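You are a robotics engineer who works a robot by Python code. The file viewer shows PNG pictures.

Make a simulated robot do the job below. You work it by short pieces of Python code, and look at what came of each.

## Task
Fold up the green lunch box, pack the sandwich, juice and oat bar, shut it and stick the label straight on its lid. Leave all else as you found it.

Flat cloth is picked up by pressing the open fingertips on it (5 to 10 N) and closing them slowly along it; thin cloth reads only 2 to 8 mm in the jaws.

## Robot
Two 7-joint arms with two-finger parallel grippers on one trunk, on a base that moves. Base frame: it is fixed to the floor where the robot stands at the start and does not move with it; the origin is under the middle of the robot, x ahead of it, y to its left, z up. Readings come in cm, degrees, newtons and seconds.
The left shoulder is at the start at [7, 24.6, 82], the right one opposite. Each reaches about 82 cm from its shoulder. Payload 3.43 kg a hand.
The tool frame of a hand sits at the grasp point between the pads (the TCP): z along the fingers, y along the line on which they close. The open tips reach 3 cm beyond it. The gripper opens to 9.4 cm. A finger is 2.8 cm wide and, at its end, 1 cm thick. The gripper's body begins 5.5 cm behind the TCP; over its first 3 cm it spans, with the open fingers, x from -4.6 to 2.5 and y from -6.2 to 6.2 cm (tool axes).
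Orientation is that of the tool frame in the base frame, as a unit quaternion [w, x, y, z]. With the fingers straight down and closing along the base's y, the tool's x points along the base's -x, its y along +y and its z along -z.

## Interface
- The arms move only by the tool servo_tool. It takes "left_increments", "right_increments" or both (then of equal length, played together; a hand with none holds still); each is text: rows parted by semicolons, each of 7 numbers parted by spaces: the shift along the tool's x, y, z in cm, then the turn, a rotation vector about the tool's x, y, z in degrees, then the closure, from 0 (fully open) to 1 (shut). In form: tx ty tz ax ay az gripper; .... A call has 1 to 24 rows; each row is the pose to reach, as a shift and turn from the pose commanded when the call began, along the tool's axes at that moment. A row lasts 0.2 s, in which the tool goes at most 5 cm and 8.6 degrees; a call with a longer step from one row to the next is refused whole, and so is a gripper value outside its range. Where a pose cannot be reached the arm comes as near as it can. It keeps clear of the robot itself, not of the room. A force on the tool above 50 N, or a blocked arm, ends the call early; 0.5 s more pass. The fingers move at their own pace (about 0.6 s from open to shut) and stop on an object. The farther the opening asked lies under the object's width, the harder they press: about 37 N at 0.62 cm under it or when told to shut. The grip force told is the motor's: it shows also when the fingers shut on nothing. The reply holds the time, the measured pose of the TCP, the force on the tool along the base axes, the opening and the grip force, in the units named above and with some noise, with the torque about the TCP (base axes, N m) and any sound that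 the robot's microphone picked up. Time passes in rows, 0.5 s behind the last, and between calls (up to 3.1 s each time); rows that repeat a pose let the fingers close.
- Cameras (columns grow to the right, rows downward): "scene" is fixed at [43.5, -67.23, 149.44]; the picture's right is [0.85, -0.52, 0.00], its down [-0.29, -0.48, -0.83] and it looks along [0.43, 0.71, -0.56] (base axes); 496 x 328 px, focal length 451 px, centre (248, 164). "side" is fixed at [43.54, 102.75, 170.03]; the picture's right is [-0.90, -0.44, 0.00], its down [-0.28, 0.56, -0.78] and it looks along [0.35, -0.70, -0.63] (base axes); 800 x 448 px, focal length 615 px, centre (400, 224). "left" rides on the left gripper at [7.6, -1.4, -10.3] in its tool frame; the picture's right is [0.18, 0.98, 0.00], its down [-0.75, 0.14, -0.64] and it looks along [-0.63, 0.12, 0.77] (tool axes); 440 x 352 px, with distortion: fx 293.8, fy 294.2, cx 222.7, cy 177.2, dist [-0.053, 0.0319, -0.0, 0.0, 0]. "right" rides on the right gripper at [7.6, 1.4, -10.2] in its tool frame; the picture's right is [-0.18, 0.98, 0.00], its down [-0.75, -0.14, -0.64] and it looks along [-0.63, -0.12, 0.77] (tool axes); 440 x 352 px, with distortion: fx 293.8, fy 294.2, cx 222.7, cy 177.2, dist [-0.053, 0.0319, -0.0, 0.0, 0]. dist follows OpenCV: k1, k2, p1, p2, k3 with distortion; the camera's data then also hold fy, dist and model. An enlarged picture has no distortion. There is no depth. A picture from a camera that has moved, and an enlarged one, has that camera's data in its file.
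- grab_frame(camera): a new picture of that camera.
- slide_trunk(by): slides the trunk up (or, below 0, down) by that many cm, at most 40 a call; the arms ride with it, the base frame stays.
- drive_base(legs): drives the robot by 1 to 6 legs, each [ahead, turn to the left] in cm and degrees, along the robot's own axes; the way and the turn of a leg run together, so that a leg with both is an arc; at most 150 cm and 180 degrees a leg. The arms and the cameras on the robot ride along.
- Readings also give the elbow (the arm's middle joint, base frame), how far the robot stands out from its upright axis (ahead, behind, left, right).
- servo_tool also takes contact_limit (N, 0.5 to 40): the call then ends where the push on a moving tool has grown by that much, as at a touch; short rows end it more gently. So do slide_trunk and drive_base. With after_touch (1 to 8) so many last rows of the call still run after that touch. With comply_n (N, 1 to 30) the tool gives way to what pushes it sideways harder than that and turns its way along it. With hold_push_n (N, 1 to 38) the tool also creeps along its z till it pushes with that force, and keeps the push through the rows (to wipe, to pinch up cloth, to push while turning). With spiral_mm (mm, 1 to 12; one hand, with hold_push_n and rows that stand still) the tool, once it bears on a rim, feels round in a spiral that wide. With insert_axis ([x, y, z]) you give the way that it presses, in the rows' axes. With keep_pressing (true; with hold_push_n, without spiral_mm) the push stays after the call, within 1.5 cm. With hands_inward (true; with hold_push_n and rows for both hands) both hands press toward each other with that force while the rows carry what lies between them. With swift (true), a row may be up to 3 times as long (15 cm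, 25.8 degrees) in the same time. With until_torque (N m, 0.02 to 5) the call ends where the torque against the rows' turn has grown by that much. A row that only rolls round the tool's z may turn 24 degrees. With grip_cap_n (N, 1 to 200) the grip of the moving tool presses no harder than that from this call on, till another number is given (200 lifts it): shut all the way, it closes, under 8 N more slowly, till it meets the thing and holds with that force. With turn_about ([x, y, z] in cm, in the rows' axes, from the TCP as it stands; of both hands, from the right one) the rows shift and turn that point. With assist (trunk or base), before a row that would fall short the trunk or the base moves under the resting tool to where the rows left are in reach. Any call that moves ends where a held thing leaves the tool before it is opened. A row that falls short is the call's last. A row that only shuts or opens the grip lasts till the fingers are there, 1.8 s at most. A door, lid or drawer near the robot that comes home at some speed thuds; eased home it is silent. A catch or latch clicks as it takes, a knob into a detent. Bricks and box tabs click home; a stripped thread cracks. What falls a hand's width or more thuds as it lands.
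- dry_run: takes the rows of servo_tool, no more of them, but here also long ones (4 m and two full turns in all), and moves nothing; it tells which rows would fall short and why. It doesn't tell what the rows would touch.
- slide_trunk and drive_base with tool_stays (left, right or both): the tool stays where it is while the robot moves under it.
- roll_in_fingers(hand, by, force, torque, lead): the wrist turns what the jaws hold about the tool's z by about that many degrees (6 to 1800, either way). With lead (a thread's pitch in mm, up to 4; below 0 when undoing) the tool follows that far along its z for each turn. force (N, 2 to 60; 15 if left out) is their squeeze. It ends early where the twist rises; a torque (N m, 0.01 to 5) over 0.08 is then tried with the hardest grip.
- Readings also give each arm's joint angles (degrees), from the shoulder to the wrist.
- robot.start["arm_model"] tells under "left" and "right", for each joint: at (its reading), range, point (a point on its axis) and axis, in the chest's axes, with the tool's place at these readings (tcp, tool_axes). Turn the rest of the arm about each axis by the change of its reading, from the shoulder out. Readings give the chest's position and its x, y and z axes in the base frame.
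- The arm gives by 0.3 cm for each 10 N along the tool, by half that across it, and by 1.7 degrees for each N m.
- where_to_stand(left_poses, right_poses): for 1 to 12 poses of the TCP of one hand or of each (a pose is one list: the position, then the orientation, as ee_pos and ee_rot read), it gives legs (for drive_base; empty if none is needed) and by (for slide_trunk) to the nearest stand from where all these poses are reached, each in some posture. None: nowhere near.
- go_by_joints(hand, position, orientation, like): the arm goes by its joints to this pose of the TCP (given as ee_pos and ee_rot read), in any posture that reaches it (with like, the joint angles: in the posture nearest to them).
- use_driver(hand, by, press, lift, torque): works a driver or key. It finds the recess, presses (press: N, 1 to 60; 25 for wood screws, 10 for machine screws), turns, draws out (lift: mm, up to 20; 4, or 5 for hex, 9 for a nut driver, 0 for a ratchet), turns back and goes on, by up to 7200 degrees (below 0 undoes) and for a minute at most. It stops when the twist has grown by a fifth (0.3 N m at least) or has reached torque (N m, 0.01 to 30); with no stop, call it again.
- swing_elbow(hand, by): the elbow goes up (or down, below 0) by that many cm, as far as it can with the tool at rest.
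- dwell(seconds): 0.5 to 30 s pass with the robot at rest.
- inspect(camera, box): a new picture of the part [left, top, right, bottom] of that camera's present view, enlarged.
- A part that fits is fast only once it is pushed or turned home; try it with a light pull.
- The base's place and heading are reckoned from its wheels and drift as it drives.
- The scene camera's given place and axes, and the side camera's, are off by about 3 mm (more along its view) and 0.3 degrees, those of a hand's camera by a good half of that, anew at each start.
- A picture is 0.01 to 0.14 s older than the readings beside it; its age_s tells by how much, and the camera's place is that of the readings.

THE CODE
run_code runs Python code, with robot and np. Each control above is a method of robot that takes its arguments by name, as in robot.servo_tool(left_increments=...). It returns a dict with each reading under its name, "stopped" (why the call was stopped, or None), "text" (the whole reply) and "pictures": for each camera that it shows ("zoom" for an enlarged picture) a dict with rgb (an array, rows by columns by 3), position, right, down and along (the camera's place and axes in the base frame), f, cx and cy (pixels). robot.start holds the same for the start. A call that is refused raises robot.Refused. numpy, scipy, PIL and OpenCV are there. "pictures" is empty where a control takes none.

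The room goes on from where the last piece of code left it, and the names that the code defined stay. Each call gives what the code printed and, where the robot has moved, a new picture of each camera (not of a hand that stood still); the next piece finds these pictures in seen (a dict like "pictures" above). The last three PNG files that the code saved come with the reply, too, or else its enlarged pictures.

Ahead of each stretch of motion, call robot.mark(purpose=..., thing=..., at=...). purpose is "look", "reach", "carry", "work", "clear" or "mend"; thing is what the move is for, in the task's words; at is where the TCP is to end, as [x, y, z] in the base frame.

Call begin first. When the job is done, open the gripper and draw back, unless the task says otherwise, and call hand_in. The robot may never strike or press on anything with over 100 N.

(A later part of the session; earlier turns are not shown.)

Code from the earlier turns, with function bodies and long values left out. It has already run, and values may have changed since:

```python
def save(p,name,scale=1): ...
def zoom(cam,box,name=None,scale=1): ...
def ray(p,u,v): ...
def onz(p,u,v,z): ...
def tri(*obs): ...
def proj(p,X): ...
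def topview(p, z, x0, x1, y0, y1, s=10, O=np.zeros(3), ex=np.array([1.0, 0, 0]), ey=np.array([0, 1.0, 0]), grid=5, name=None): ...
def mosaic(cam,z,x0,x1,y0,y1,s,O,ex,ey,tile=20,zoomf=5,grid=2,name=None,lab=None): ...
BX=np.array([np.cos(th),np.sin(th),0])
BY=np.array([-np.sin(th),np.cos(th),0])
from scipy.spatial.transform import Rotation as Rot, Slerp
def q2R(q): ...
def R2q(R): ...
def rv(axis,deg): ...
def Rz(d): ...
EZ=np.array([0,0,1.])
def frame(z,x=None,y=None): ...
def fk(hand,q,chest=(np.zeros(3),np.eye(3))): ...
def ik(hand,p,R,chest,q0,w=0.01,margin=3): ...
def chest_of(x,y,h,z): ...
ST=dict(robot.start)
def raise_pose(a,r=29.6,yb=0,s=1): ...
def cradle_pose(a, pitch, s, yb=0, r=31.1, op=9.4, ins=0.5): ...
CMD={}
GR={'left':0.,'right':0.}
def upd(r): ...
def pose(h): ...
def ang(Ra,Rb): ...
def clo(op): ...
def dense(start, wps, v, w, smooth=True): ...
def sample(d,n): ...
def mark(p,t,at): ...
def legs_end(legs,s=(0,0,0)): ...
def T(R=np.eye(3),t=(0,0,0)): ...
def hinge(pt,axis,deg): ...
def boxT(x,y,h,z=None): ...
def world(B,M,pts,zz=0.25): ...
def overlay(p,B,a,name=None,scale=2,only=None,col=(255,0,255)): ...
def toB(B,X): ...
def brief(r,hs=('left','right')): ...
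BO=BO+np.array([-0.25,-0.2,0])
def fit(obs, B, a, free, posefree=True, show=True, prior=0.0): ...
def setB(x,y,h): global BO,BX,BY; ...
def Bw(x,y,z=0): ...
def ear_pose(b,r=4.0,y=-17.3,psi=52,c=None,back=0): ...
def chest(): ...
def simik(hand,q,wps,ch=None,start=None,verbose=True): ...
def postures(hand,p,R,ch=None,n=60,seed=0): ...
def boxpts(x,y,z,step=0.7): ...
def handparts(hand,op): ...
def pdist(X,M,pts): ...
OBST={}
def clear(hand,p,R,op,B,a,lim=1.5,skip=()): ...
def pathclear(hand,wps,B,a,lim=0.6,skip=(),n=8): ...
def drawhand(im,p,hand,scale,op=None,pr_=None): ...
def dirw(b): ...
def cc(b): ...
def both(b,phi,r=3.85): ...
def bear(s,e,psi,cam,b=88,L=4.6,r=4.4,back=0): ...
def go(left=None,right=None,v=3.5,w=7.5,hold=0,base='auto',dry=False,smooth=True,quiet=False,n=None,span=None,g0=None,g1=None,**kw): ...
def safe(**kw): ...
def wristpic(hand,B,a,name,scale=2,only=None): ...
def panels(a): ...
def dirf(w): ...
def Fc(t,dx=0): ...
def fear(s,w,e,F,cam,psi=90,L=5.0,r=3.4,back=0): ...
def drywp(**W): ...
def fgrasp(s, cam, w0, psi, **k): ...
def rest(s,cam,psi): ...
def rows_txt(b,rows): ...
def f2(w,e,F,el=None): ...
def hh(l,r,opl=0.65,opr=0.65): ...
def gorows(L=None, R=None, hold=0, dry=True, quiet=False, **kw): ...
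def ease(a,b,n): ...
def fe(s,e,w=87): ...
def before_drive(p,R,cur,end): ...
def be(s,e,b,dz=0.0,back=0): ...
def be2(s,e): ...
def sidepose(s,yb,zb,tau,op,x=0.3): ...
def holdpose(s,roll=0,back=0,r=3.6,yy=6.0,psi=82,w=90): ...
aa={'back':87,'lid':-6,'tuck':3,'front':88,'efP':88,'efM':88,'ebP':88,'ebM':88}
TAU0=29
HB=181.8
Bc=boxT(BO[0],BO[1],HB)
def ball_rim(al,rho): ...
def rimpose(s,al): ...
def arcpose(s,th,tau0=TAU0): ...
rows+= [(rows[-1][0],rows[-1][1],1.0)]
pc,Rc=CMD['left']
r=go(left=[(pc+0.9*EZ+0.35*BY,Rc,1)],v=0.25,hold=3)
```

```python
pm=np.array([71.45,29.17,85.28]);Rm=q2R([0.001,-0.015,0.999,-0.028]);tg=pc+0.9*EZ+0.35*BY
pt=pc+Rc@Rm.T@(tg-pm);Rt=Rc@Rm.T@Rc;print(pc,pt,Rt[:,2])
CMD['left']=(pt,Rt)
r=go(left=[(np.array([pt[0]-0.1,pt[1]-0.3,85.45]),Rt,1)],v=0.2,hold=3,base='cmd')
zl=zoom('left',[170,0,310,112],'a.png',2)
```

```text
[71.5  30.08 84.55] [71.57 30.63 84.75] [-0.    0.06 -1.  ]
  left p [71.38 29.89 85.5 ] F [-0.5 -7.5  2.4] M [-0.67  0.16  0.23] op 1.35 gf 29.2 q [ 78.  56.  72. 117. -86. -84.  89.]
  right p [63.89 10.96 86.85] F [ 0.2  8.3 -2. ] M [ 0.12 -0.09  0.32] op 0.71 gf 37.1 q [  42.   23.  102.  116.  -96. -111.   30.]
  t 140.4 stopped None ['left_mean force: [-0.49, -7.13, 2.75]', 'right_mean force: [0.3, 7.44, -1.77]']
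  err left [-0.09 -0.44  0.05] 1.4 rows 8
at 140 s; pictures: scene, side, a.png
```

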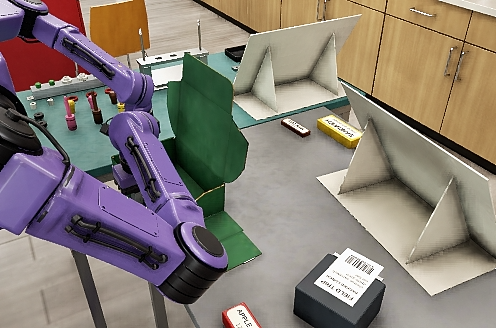

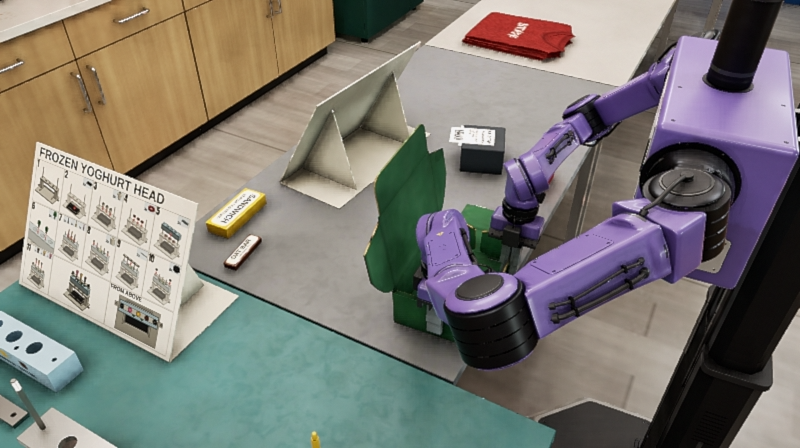

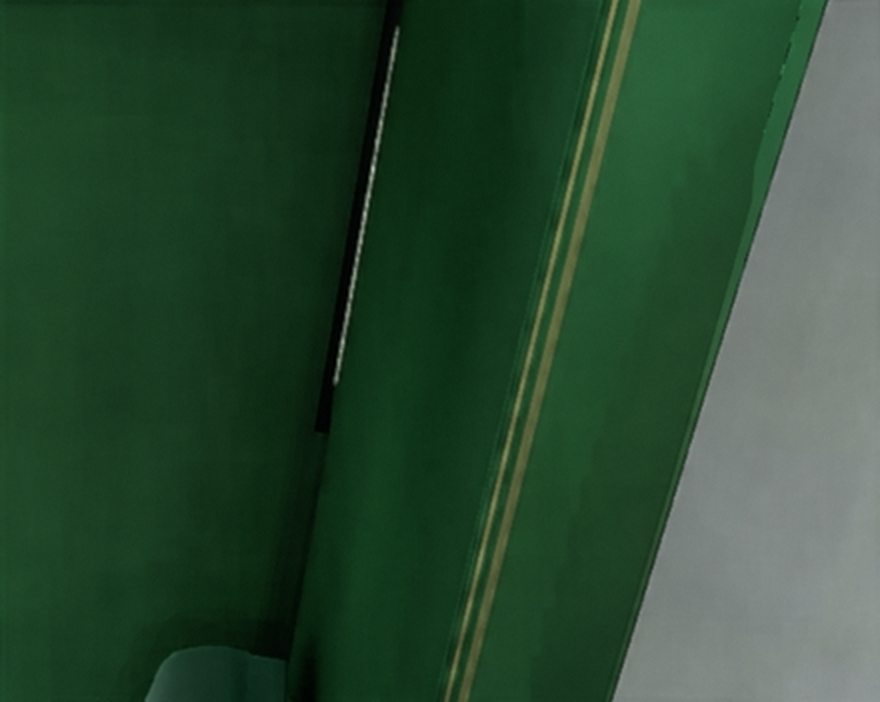

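```python
p1=CMD['left'][0]
r=go(left=[(np.array([p1[0],p1[1]-0.25,85.45]),Rc,1),(np.array([p1[0],p1[1]-0.25,84.7]),Rc,1)],v=0.16,w=1,hold=2,base='cmd',grip_cap_n=10)
zl=zoom('left',[170,0,310,112],'a.png',2)
```

```text
left p [71.42 29.82 85.02] F [-2.  -2.4 13.8] M [-0.03  0.    0.03] op 1.39 gf 10.5 q [ 77.  57.  72. 116. -87. -81.  87.]
  right p [63.88 10.92 86.83] F [ 1.9  5.7 -1.3] M [ 0.06 -0.13  0.24] op 0.71 gf 37.3 q [  42.   23.  102.  115.  -97. -111.   30.]
  t 142.7 stopped None ['left_mean force: [-2.46, -2.17, 12.03]', 'right_mean force: [1.39, 5.12, -2.1]', 'heard: click, click']
  err left [-0.05 -0.26  0.32] 0.1 rows 11
at 143 s; pictures: scene, left, side, a.png
```

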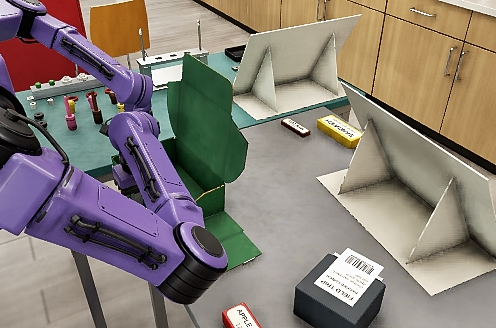

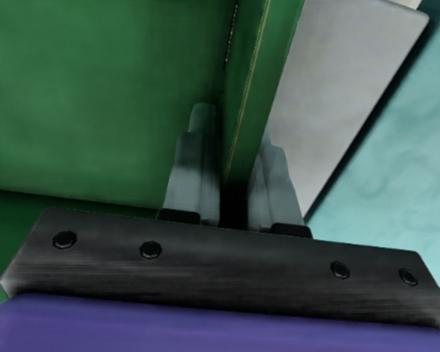

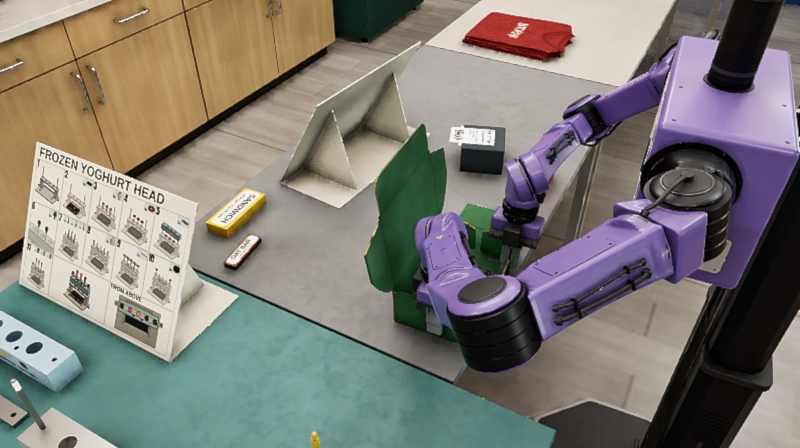

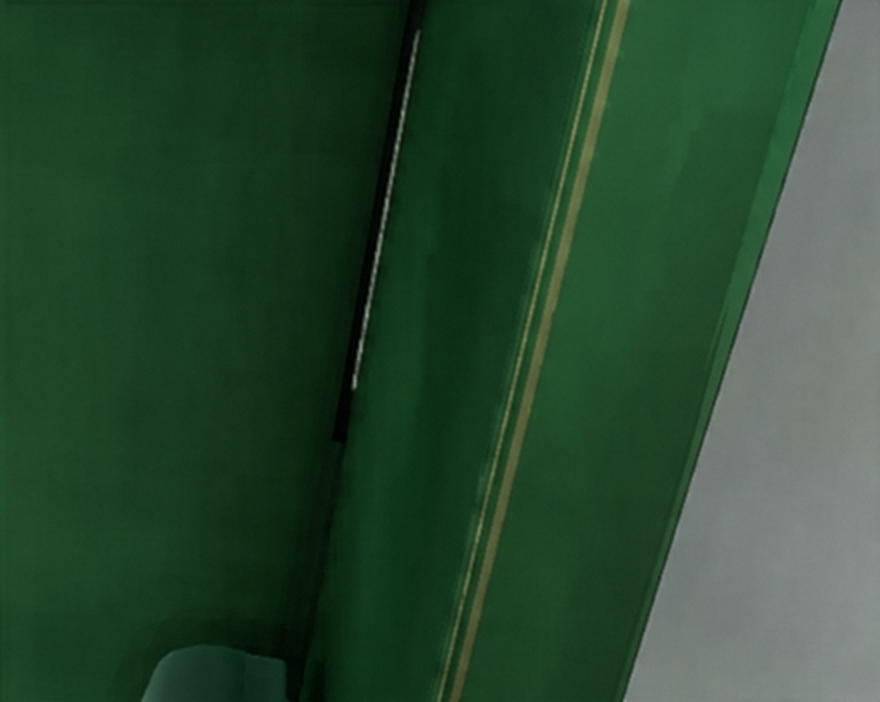

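```python
setB(72.13,17.38,HB);Bc=boxT(BO[0],BO[1],HB);aa.update(sM=90,iM=180,lid=-8)
OBST['juice']=(T(Rz(0),(69,-26,81.5)),np.array([2.5,5.1,1.5]))
pR,RR=CMD['right'];pl_,Rl_=CMD['left']
fp=sidepose(1,31.5,1.9,TAU0,0);sl=Slerp([0,1],Rot.from_matrix([RR,fp[1]]))
WR=[(pR+5.5*EZ,RR,clo(3)),(Bw(6,15,13.5),sl(0.35).as_matrix(),clo(2.5)),(Bw(1.5,30,9),sl(0.85).as_matrix(),clo(0.5)),fp]
g=GR['right'];GR['right']=clo(3);pathclear('right',WR,Bc,aa,lim=1.0,n=20);GR['right']=g
print(clear('right',*fp[:2],0,Bc,aa,lim=4))
print(drywp(right=WR+[arcpose(1,t) for t in (7,30,60,99)]+[rimpose(1,a) for a in (60,90,130,180)]))
hold0=(np.array([pl_[0],pl_[1]-0.15,85.05]),Rl_)
mark('reach','green lunch box right side flap',fp[0])
r=safe(right=WR,left=[hold0+(1,)],g0={'right':clo(3)},v=3,w=7.5,span={'left':(0,0.2)},base='cmd',grip_cap_n=200)
pr=wristpic('right',Bc,aa,'a.png')
```

```text
[ 72.87 -15.76  83.84] [('f-', 'table', 0.7)]
[('f+', 'table', 1.2), ('f+', 'iP', 2.4), ('f-', 'table', 0.7), ('f-', 'iP', 3.0), ('f-', 'juice', 3.0), ('rail', 'juice', 2.6), ('rail', 'disp', 3.1), ('body', 'disp', 3.6)]
every row is in reach
dry 17 every row is in reach
  left p [71.43 29.72 85.12] F [0.5 1.4 7.4] M [0.04 0.6  0.03] op 1.33 gf 37.1 q [ 78.  57.  72. 117. -87. -81.  87.]
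  right p [ 72.75 -15.74  83.88] F [ 1.3 -0.1 -0.5] M [0.02 0.03 0.02] op 0.0 gf 28.9 q [ 29.  72. 121. 111. -71. -64.  43.]
  t 147.3 stopped None []
  err left [-0.04 -0.21  0.07] 0.3 rows 17
  err right [-0.12  0.02  0.04] 0.4 rows 17
at 147 s; pictures: scene, right, side, a.png
```

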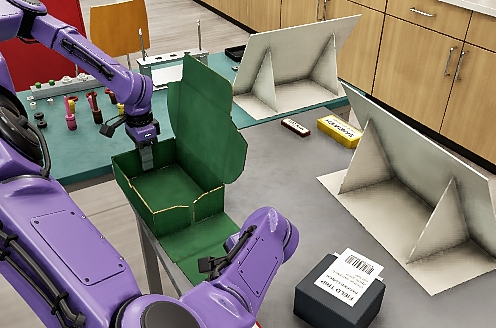

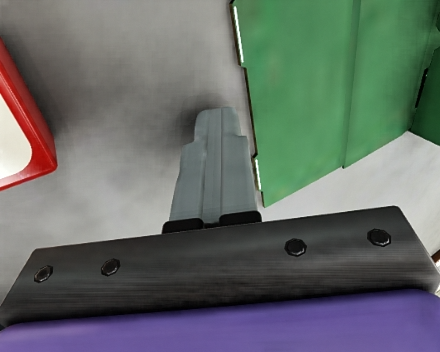

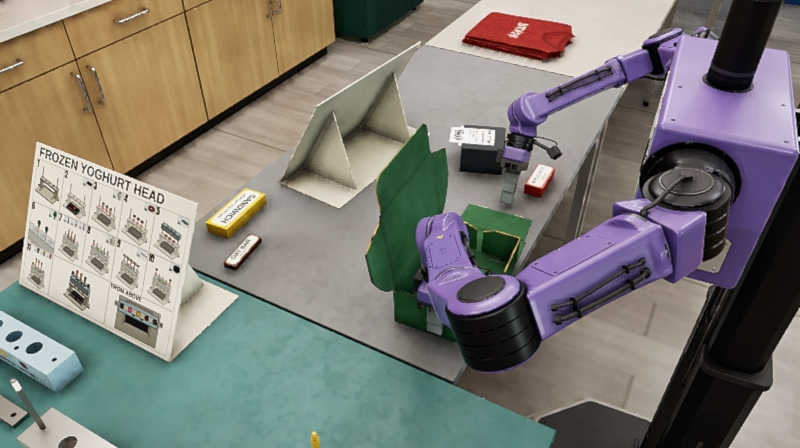

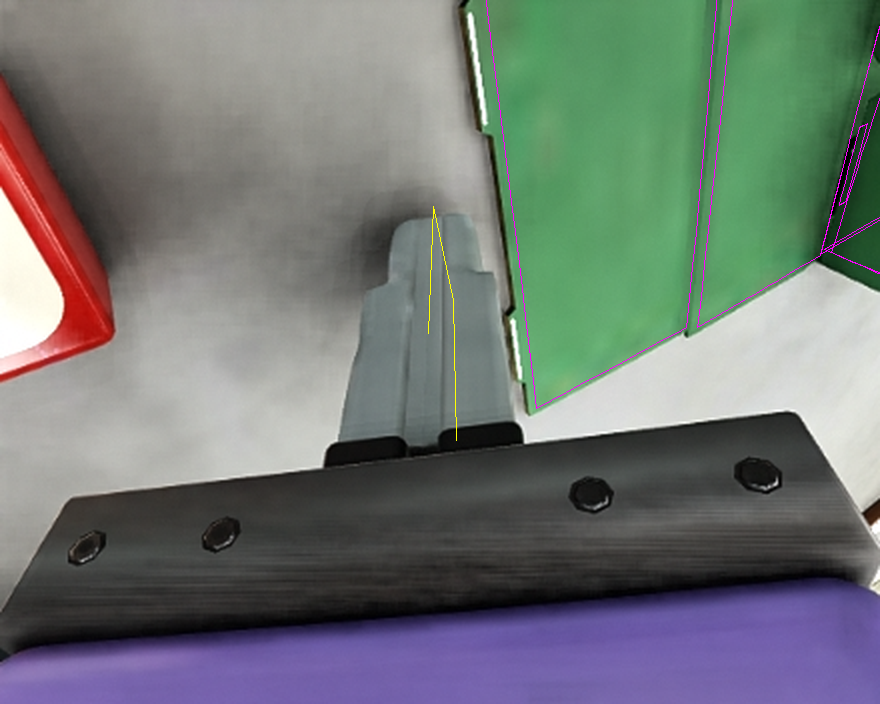

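```python
setB(72.2,17.25,HB);Bc=boxT(BO[0],BO[1],HB)
def tiltL(a):
    c=Bw(0,-13.0,0);Q=rv(BX,a);return c+Q@(hold0[0]+0.17*EZ-c),Q@hold0[1],1
rolls=np.r_[ease(0,6.2,5),[6.2]*3,ease(6.2,0,5),[0]*11]
pr0,Rr0=CMD['right'];a7=arcpose(1,7)
Rrows=[(pr0,Rr0,1)]*4+[(pr0+(a7[0]-pr0)*f,a7[1],1) for f in (0.2,0.55,0.85,1)]+[arcpose(1,t) for t in ease(7,99.4,16)]
print(toB(Bc,Bw(0,-13,0)+rv(BX,6.2)@(BY*41.8)))
mark('work','green lunch box right side wall',Rrows[-1][0])
r=gorows([tiltL(a) for a in rolls],Rrows)
pr=wristpic('right',Bc,dict(aa,sP=90,iP=30),'a.png')
```

```text
[ 0.   28.56  4.51]
  left p [71.58 29.84 85.21] F [ 0.2  2.2 -0.1] M [-0.01 -0.14 -0.09] op 1.33 gf 37.3 q [ 78.  57.  71. 117. -87. -80.  87.]
  right p [72.26  3.11 94.55] F [ 0.8 -3.3  0.4] M [ 0.01  0.01 -0.03] op 4.51 gf 0.1 q [ 50.  46. 113. 120. -81. -89.  94.]
  t 152.8 stopped None []
  err left [ 0.11 -0.09 -0.01] 0.6 rows 24
  err right [-0.08  0.    0.01] 0.5 rows 24
at 153 s; pictures: scene, right, side, a.png
```

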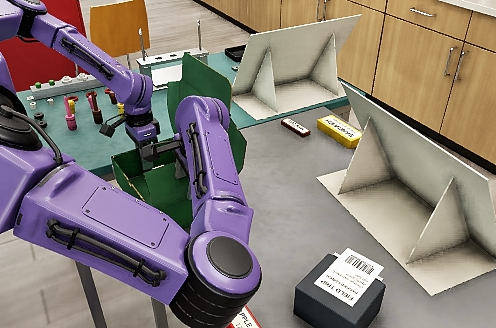

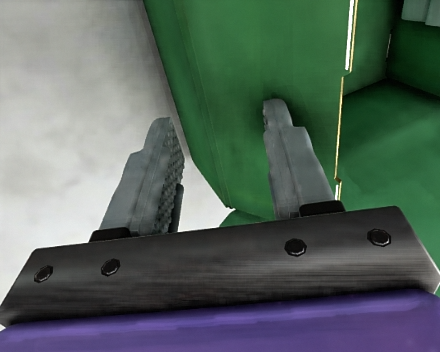

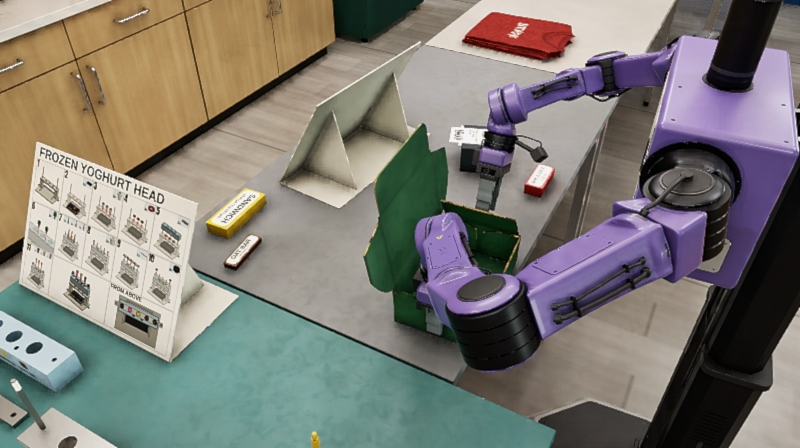

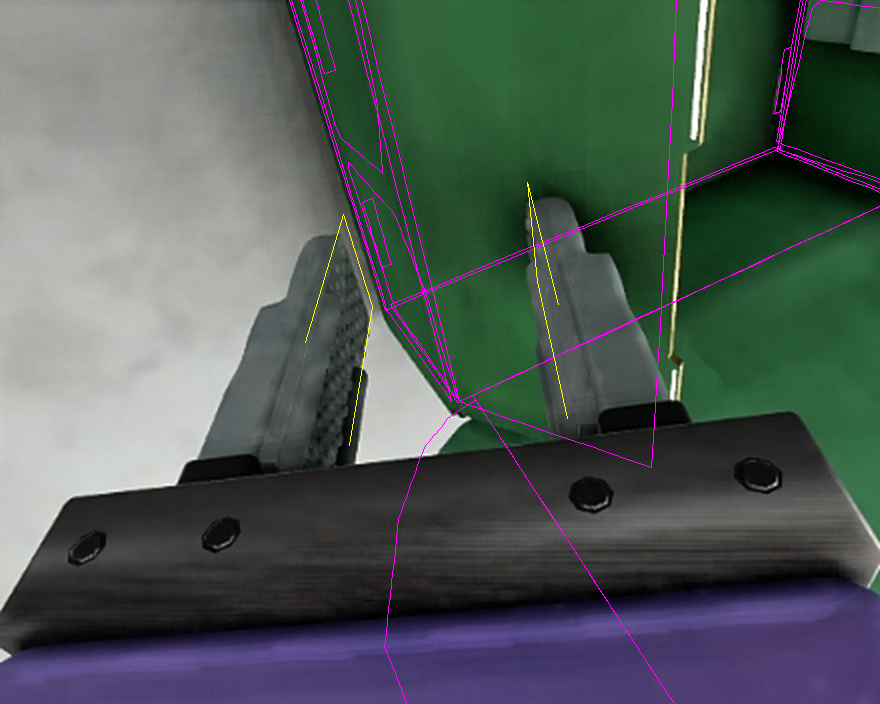

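```python
def rimpose2(s,al):
    rho=np.interp(al,[30,120,158],[5.2,5.3,6.3]);tau=np.interp(al,[30,60,90,120,158],[24,22,19,12,3])
    yo=np.interp(al,[30,60,90,120,158],[15,14.2,13.55,13.3,13.3]);yb,zb=ball_rim(al,rho);t=np.radians(tau)
    return sidepose(s,yb,zb,tau,(yo-yb+0.5*np.sin(t))/np.cos(t)-0.5)
rows=[rimpose2(1,a) for a in ease(30,158,17)]
yb,zb=ball_rim(158,6.3);print(yb,zb)
for f in (0.2,0.5,0.8,1.0):
    y=yb+(11.35-yb)*f;rows.append(sidepose(1,y,zb+0.15*f,3-4*f,13.25-y-0.5))
rows.append((rows[-1][0],rows[-1][1],1.0))
print([round(9.4*(1-x[2]),1) for x in rows[-7:]],toB(Bc,rows[-1][0]),min(hh(hold0,x,1.3,9.4*(1-x[2])) for x in rows))
mark('work','green lunch box right inner wall',rows[-1][0])
r=gorows(None,rows,hold=2)
zr=zoom('right',[130,0,270,112],'a.png',2)
```

```text
9.199251286770357 2.476261848944336
[4.0, 3.6, 3.1, 2.5, 1.8, 1.4, 0.0] [ 0.3  12.51  5.15] 12.2
  left p [71.37 29.74 85.11] F [ 0.9 -2.2 -0.7] M [ 0.11 -0.09  0.02] op 1.33 gf 37.3 q [ 78.  57.  71. 117. -87. -80.  87.]
  right p [72.11  4.93 85.18] F [-0.5  2.9  1.3] M [ 0.56 -0.06  0.04] op 1.46 gf 37.1 q [  54.   28.   98.  105.  -89. -107.  109.]
  t 158.1 stopped None ['left_mean force: [-0.05, -2.22, -0.57]', 'right_mean force: [-0.3, 2.12, 2.56]', 'heard: click, click, click, click, click, click, click, click']
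  err right [-0.18  0.19  0.03] 1.1 rows 24
at 158 s; pictures: scene, right, side, a.png
```

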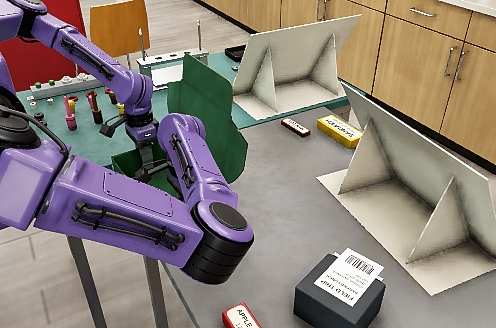

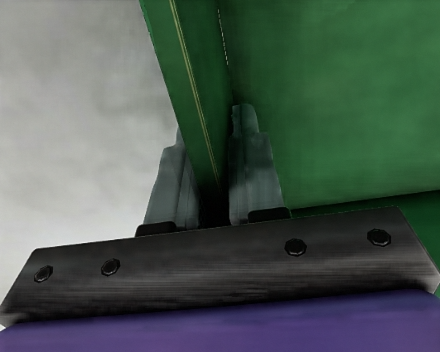

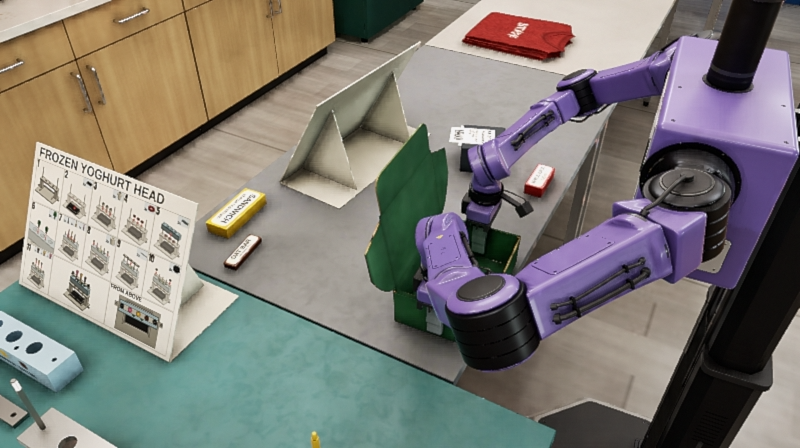

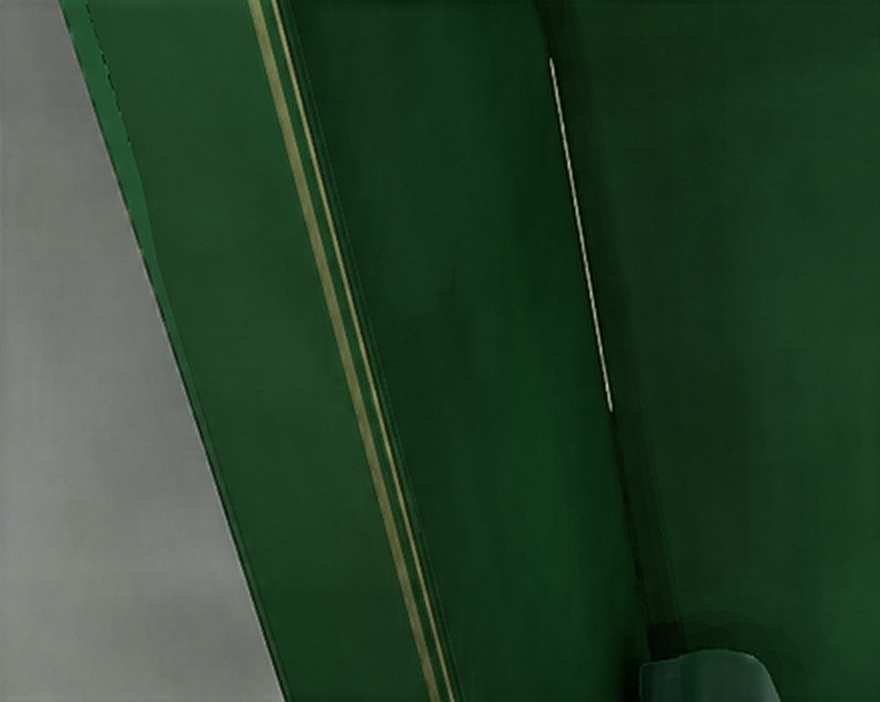

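```python
pc,Rc=CMD['right']
Rn=rv(BX,2.5)@Rc;print(Rn[:,2]@BY,Rc[:,2]@BY)
r=go(right=[(pc+0.2*BY+0.1*EZ,Rn,1)],v=0.15,w=1,hold=3,base='cmd')
zr=zoom('right',[130,0,270,112],'a.png',2)
```

```text
0.06104853953485689 0.017452406437283515
  left p [71.38 29.69 85.11] F [-0.8 -3.7 -0.2] M [-0.03 -0.08  0.02] op 1.33 gf 37.4 q [ 78.  57.  71. 117. -87. -80.  87.]
  right p [72.16  4.75 85.46] F [0.5 5.7 2.3] M [ 0.91 -0.12  0.01] op 1.35 gf 32.6 q [  55.   28.   97.  105.  -88. -109.  111.]
  t 159.6 stopped None ['left_mean force: [0.05, -3.96, -0.91]', 'right_mean force: [0.1, 5.54, 2.72]']
  err right [-0.14  0.21  0.21] 2.0 rows 7
at 160 s; pictures: scene, side, a.png
```

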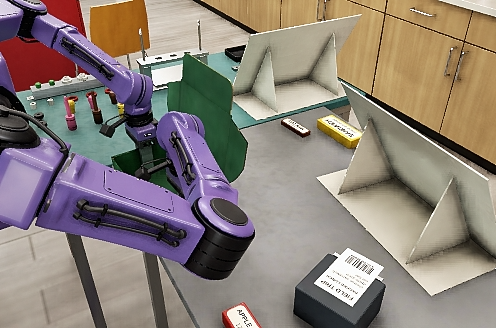

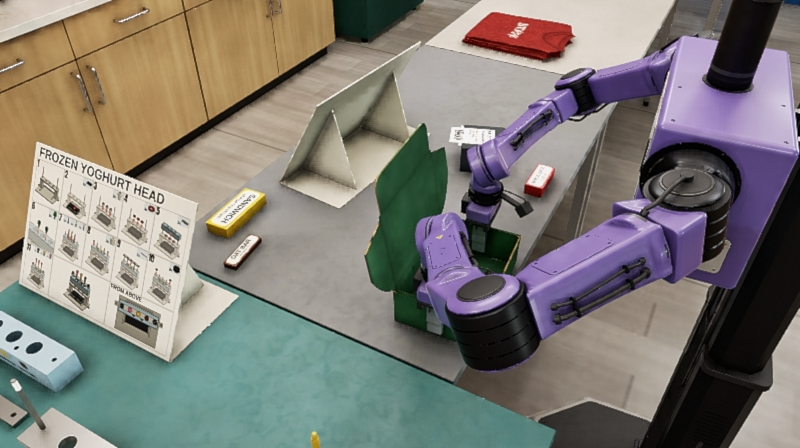

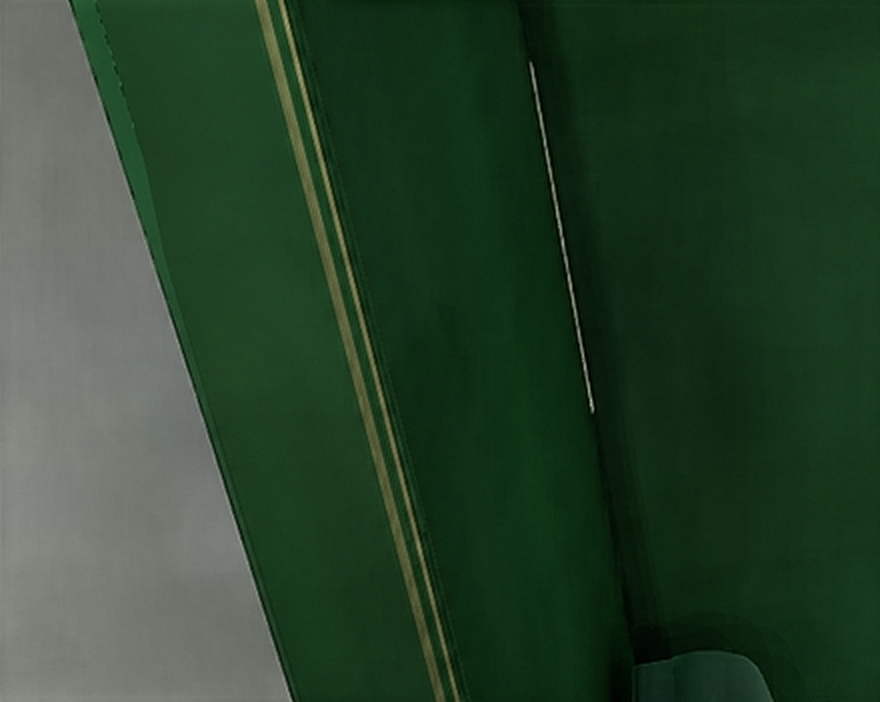

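```python
p1,_=CMD['right'];Rv=sidepose(1,0,0,0,0)[1]
r=go(right=[(p1-0.05*BY,rv(BX,2)@Rv,1),(p1-0.15*BY-0.65*EZ,rv(BX,1)@Rv,1)],v=0.16,w=1,hold=2,base='cmd',grip_cap_n=10)
zr=zoom('right',[130,0,270,112],'a.png',2)
```

```text
left p [71.34 29.77 85.11] F [ 1.5 -2.2  0.2] M [0.02 0.14 0.28] op 1.32 gf 36.7 q [ 78.  57.  71. 117. -87. -80.  87.]
  right p [72.29  4.76 85.02] F [-0.7  0.1 10.2] M [ 0.16 -0.04  0.03] op 1.4 gf 8.6 q [  54.   28.   98.  104.  -89. -108.  110.]
  t 161.5 stopped None ['left_mean force: [2.17, -2.69, -0.64]', 'right_mean force: [-1.01, 0.65, 10.81]', 'heard: click, click']
  err right [-0.    0.07  0.42] 0.1 rows 9
at 162 s; pictures: scene, right, side, a.png
```

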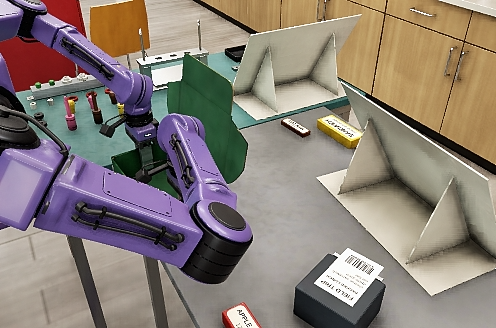

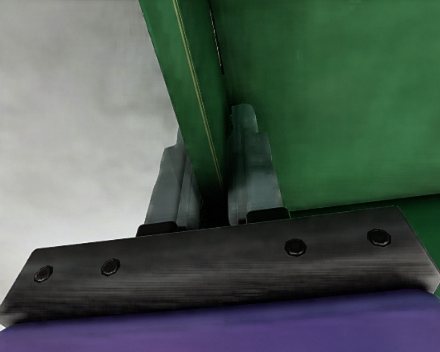

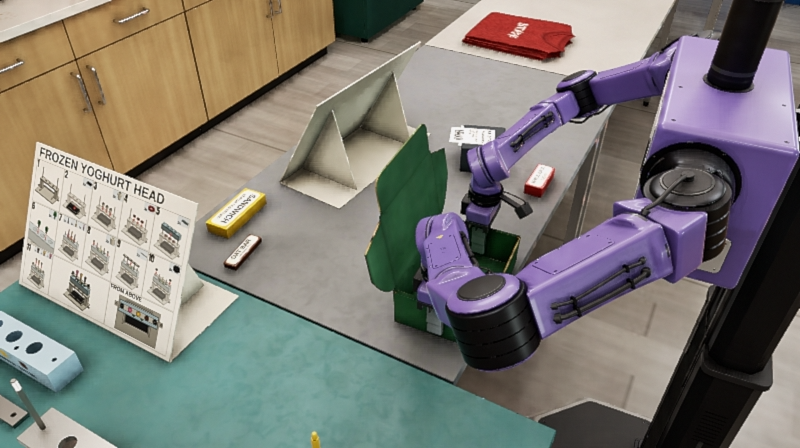

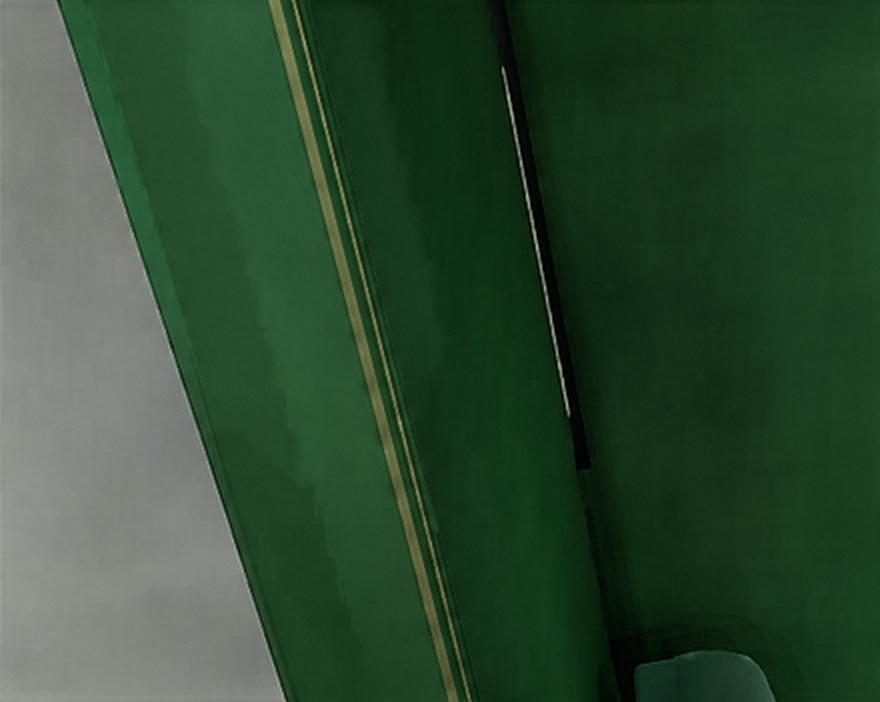

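```python
z1_=zoom('side',[190,175,290,280],'a.png',1.5)
z2_=zoom('scene',[270,100,380,160],'b.png',2.4)
z3_=zoom('side',[560,200,800,448],'c.png',1.5)
```

```text
at 162 s; pictures: a.png, b.png, c.png
```

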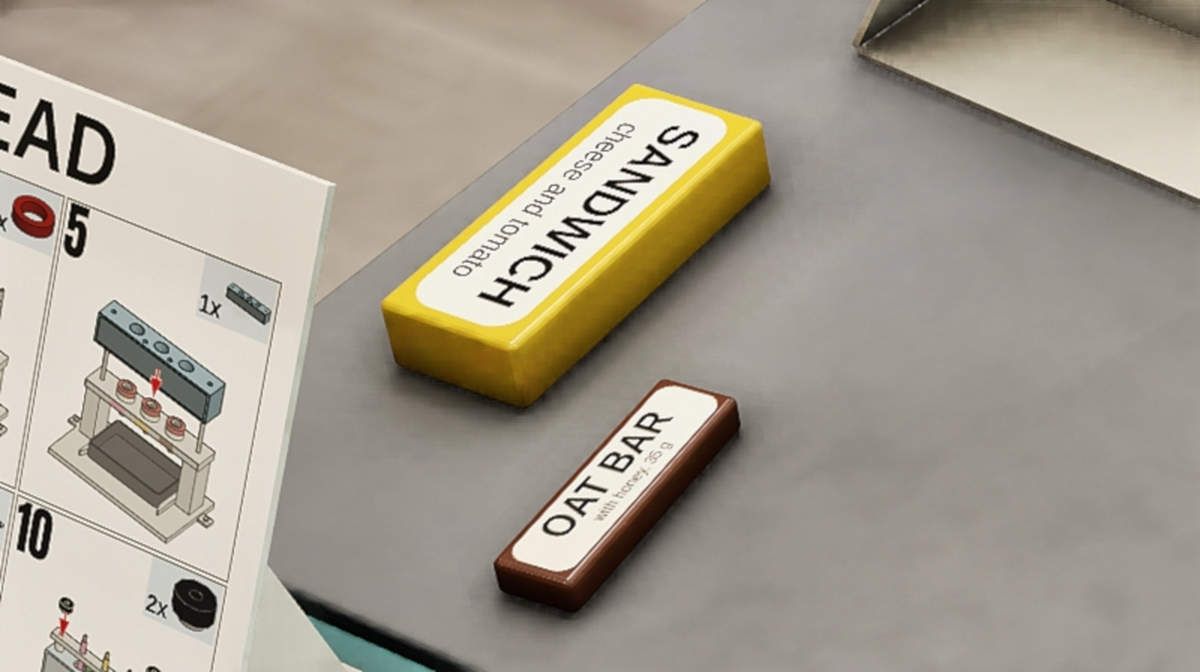

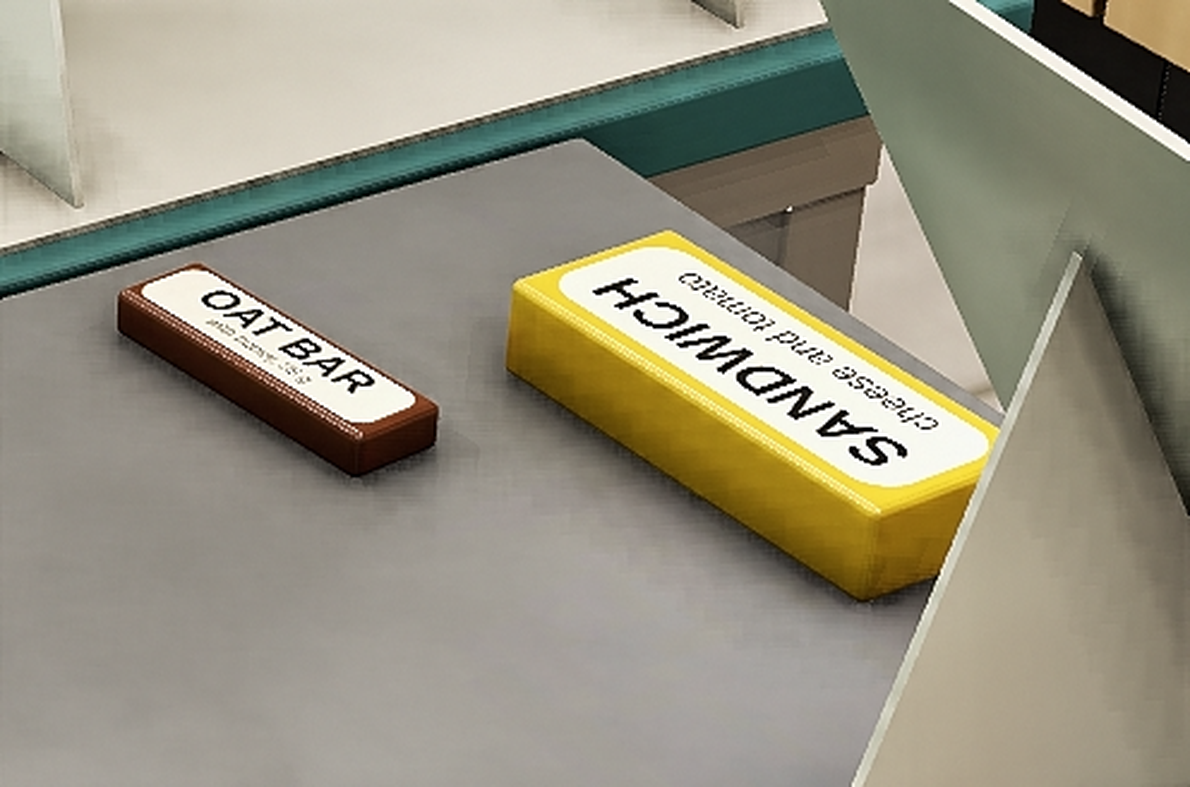

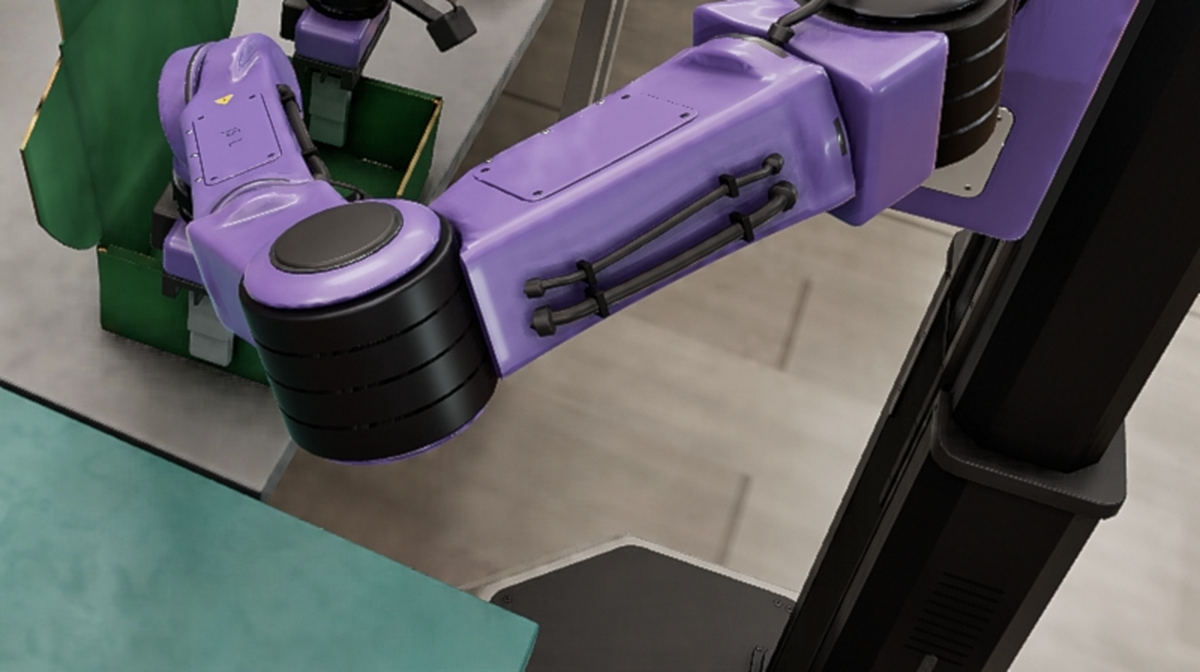

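```python
def T2(a,b): return tri((z1_,a[0]/1.5,a[1]/1.5),(z2_,b[0]/2.4,b[1]/2.4))
print('sand top near-left',T2((514,345),(515,284)),'far-left',T2((381,301),(669,231)),'near-right',T2((759,122),(878,513)))
print('sand bottom near-left',T2((526,408),(507,369)),'near-right',T2((772,182),(864,601)))
print('oat top near-left',T2((567,580),(120,293)),'far-left',T2((494,559),(196,263)),'near-right',T2((736,399),(361,436)),'far-right',T2((663,379),(437,405)))
print('oat bottom',T2((576,612),(119,329)),T2((741,428),(357,476)))
def robotframe(X):
    x,y,h=ST['robot x, y, heading'];return Rz(-h)@(X-np.array([x,y,0]))
for nm,px in {'collar front':(935,440),'collar near':(1000,490),'collar back':(1118,505),'low front':(775,660),'base corner':(630,538),'base corner2':(480,592),'torso bottom back':(1020,240)}.items():
    o,d=ray(z3_,px[0]/1.5,px[1]/1.5);print(nm,[robotframe(o+d*(y-o[1])/d[1]).round() for y in (-5,0,7,14,21)])
```

```text
sand top near-left (array([124.96,  25.34,  83.48]), [0.0, 0.0]) far-left (array([130.7 ,  25.48,  83.5 ]), [0.01, 0.01]) near-right (array([125.3 ,  10.71,  83.38]), [0.01, 0.01])
sand bottom near-left (array([125.02,  25.4 ,  80.67]), [0.02, 0.02]) near-right (array([125.21,  10.69,  80.65]), [0.07, 0.07])
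oat top near-left (array([116.89,  33.  ,  81.99]), [0.08, 0.08]) far-left (array([119.72,  33.25,  82.02]), [0.04, 0.04]) near-right (array([117.71,  22.83,  81.92]), [0.07, 0.07]) far-right (array([120.59,  23.12,  81.93]), [0.03, 0.03])
oat bottom (array([116.85,  33.03,  80.71]), [0.03, 0.03]) (array([117.7 ,  22.86,  80.63]), [0.07, 0.07])
collar front [array([-10., -12.,  60.]), array([-9., -7., 65.]), array([-8.,  0., 73.]), array([-6.,  7., 80.]), array([-4., 14., 87.])]
collar near [array([-16., -12.,  57.]), array([-15.,  -7.,  63.]), array([-13.,   0.,  70.]), array([-11.,   7.,  77.]), array([-9., 14., 84.])]
collar back [array([-24., -11.,  60.]), array([-22.,  -6.,  65.]), array([-20.,   1.,  72.]), array([-17.,   7.,  79.]), array([-15.,  14.,  87.])]
low front [array([ -6., -12.,  25.]), array([-5., -7., 32.]), array([-4., -0., 41.]), array([-2.,  7., 50.]), array([-1., 14., 60.])]
base corner [array([ 10., -13.,  34.]), array([10., -8., 41.]), array([10., -1., 50.]), array([11.,  6., 58.]), array([11., 13., 67.])]
base corner2 [array([ 22., -13.,  17.]), array([22., -8., 24.]), array([21., -1., 34.]), array([21.,  6., 44.]), array([20., 13., 54.])]
torso bottom back [array([-10., -12.,  83.]), array([-9., -7., 87.]), array([-7., -0., 93.]), array([-5.,  7., 98.]), array([ -4.,  14., 104.])]
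at 162 s; pictures: none, as the robot has not moved
```

```python
z1_=zoom('side',[435,105,565,205],'a.png',1.5)
z2_=zoom('scene',[280,235,400,328],'b.png',2.4)
```

```text
at 162 s; pictures: a.png, b.png
```

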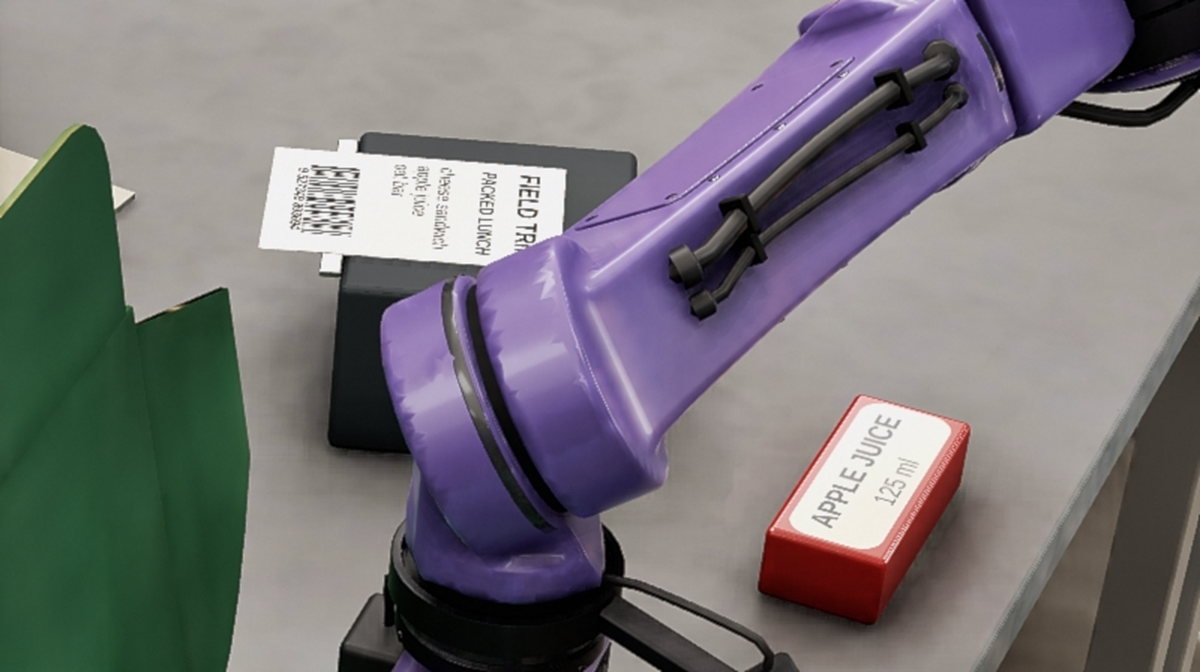

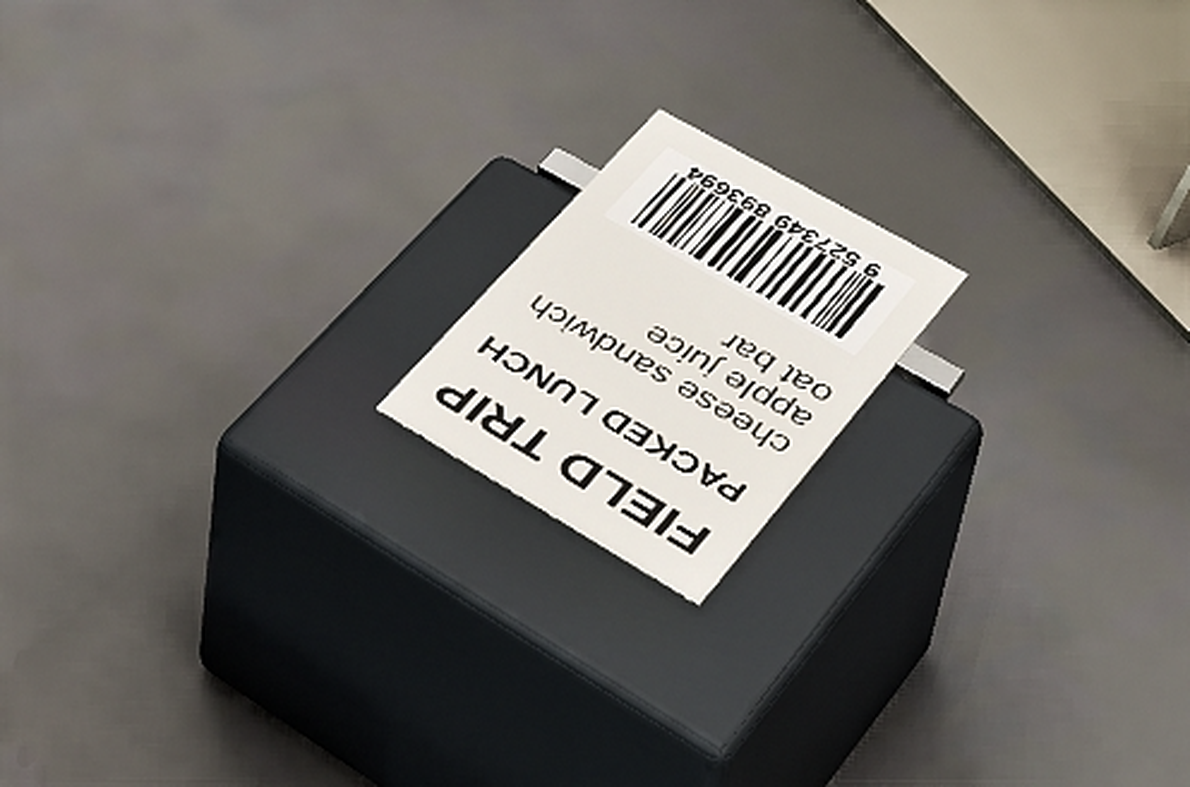

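```python
import inspect as _insp
for c in ['scene','side','left','right']:
    r=robot.grab_frame(camera=c)
    globals()['P_'+c]=r['pictures'][c]
from PIL import Image
Image.fromarray(P_side['rgb']).resize((1600,896),Image.LANCZOS).save('side_now.png')
Image.fromarray(P_scene['rgb']).resize((1488,984),Image.LANCZOS).save('scene_now.png')
Image.fromarray(np.hstack([P_left['rgb'],P_right['rgb']])).resize((1760,704),Image.LANCZOS).save('wr_now.png')
print(r['text'][:1500])
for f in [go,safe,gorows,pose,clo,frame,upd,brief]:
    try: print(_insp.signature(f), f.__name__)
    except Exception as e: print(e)
```

```text
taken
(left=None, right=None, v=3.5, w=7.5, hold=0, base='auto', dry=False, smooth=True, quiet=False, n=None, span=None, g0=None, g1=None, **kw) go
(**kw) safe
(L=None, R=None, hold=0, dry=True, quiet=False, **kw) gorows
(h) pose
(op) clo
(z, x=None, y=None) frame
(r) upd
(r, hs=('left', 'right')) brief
at 162 s; pictures: side_now.png, scene_now.png, wr_now.png
```

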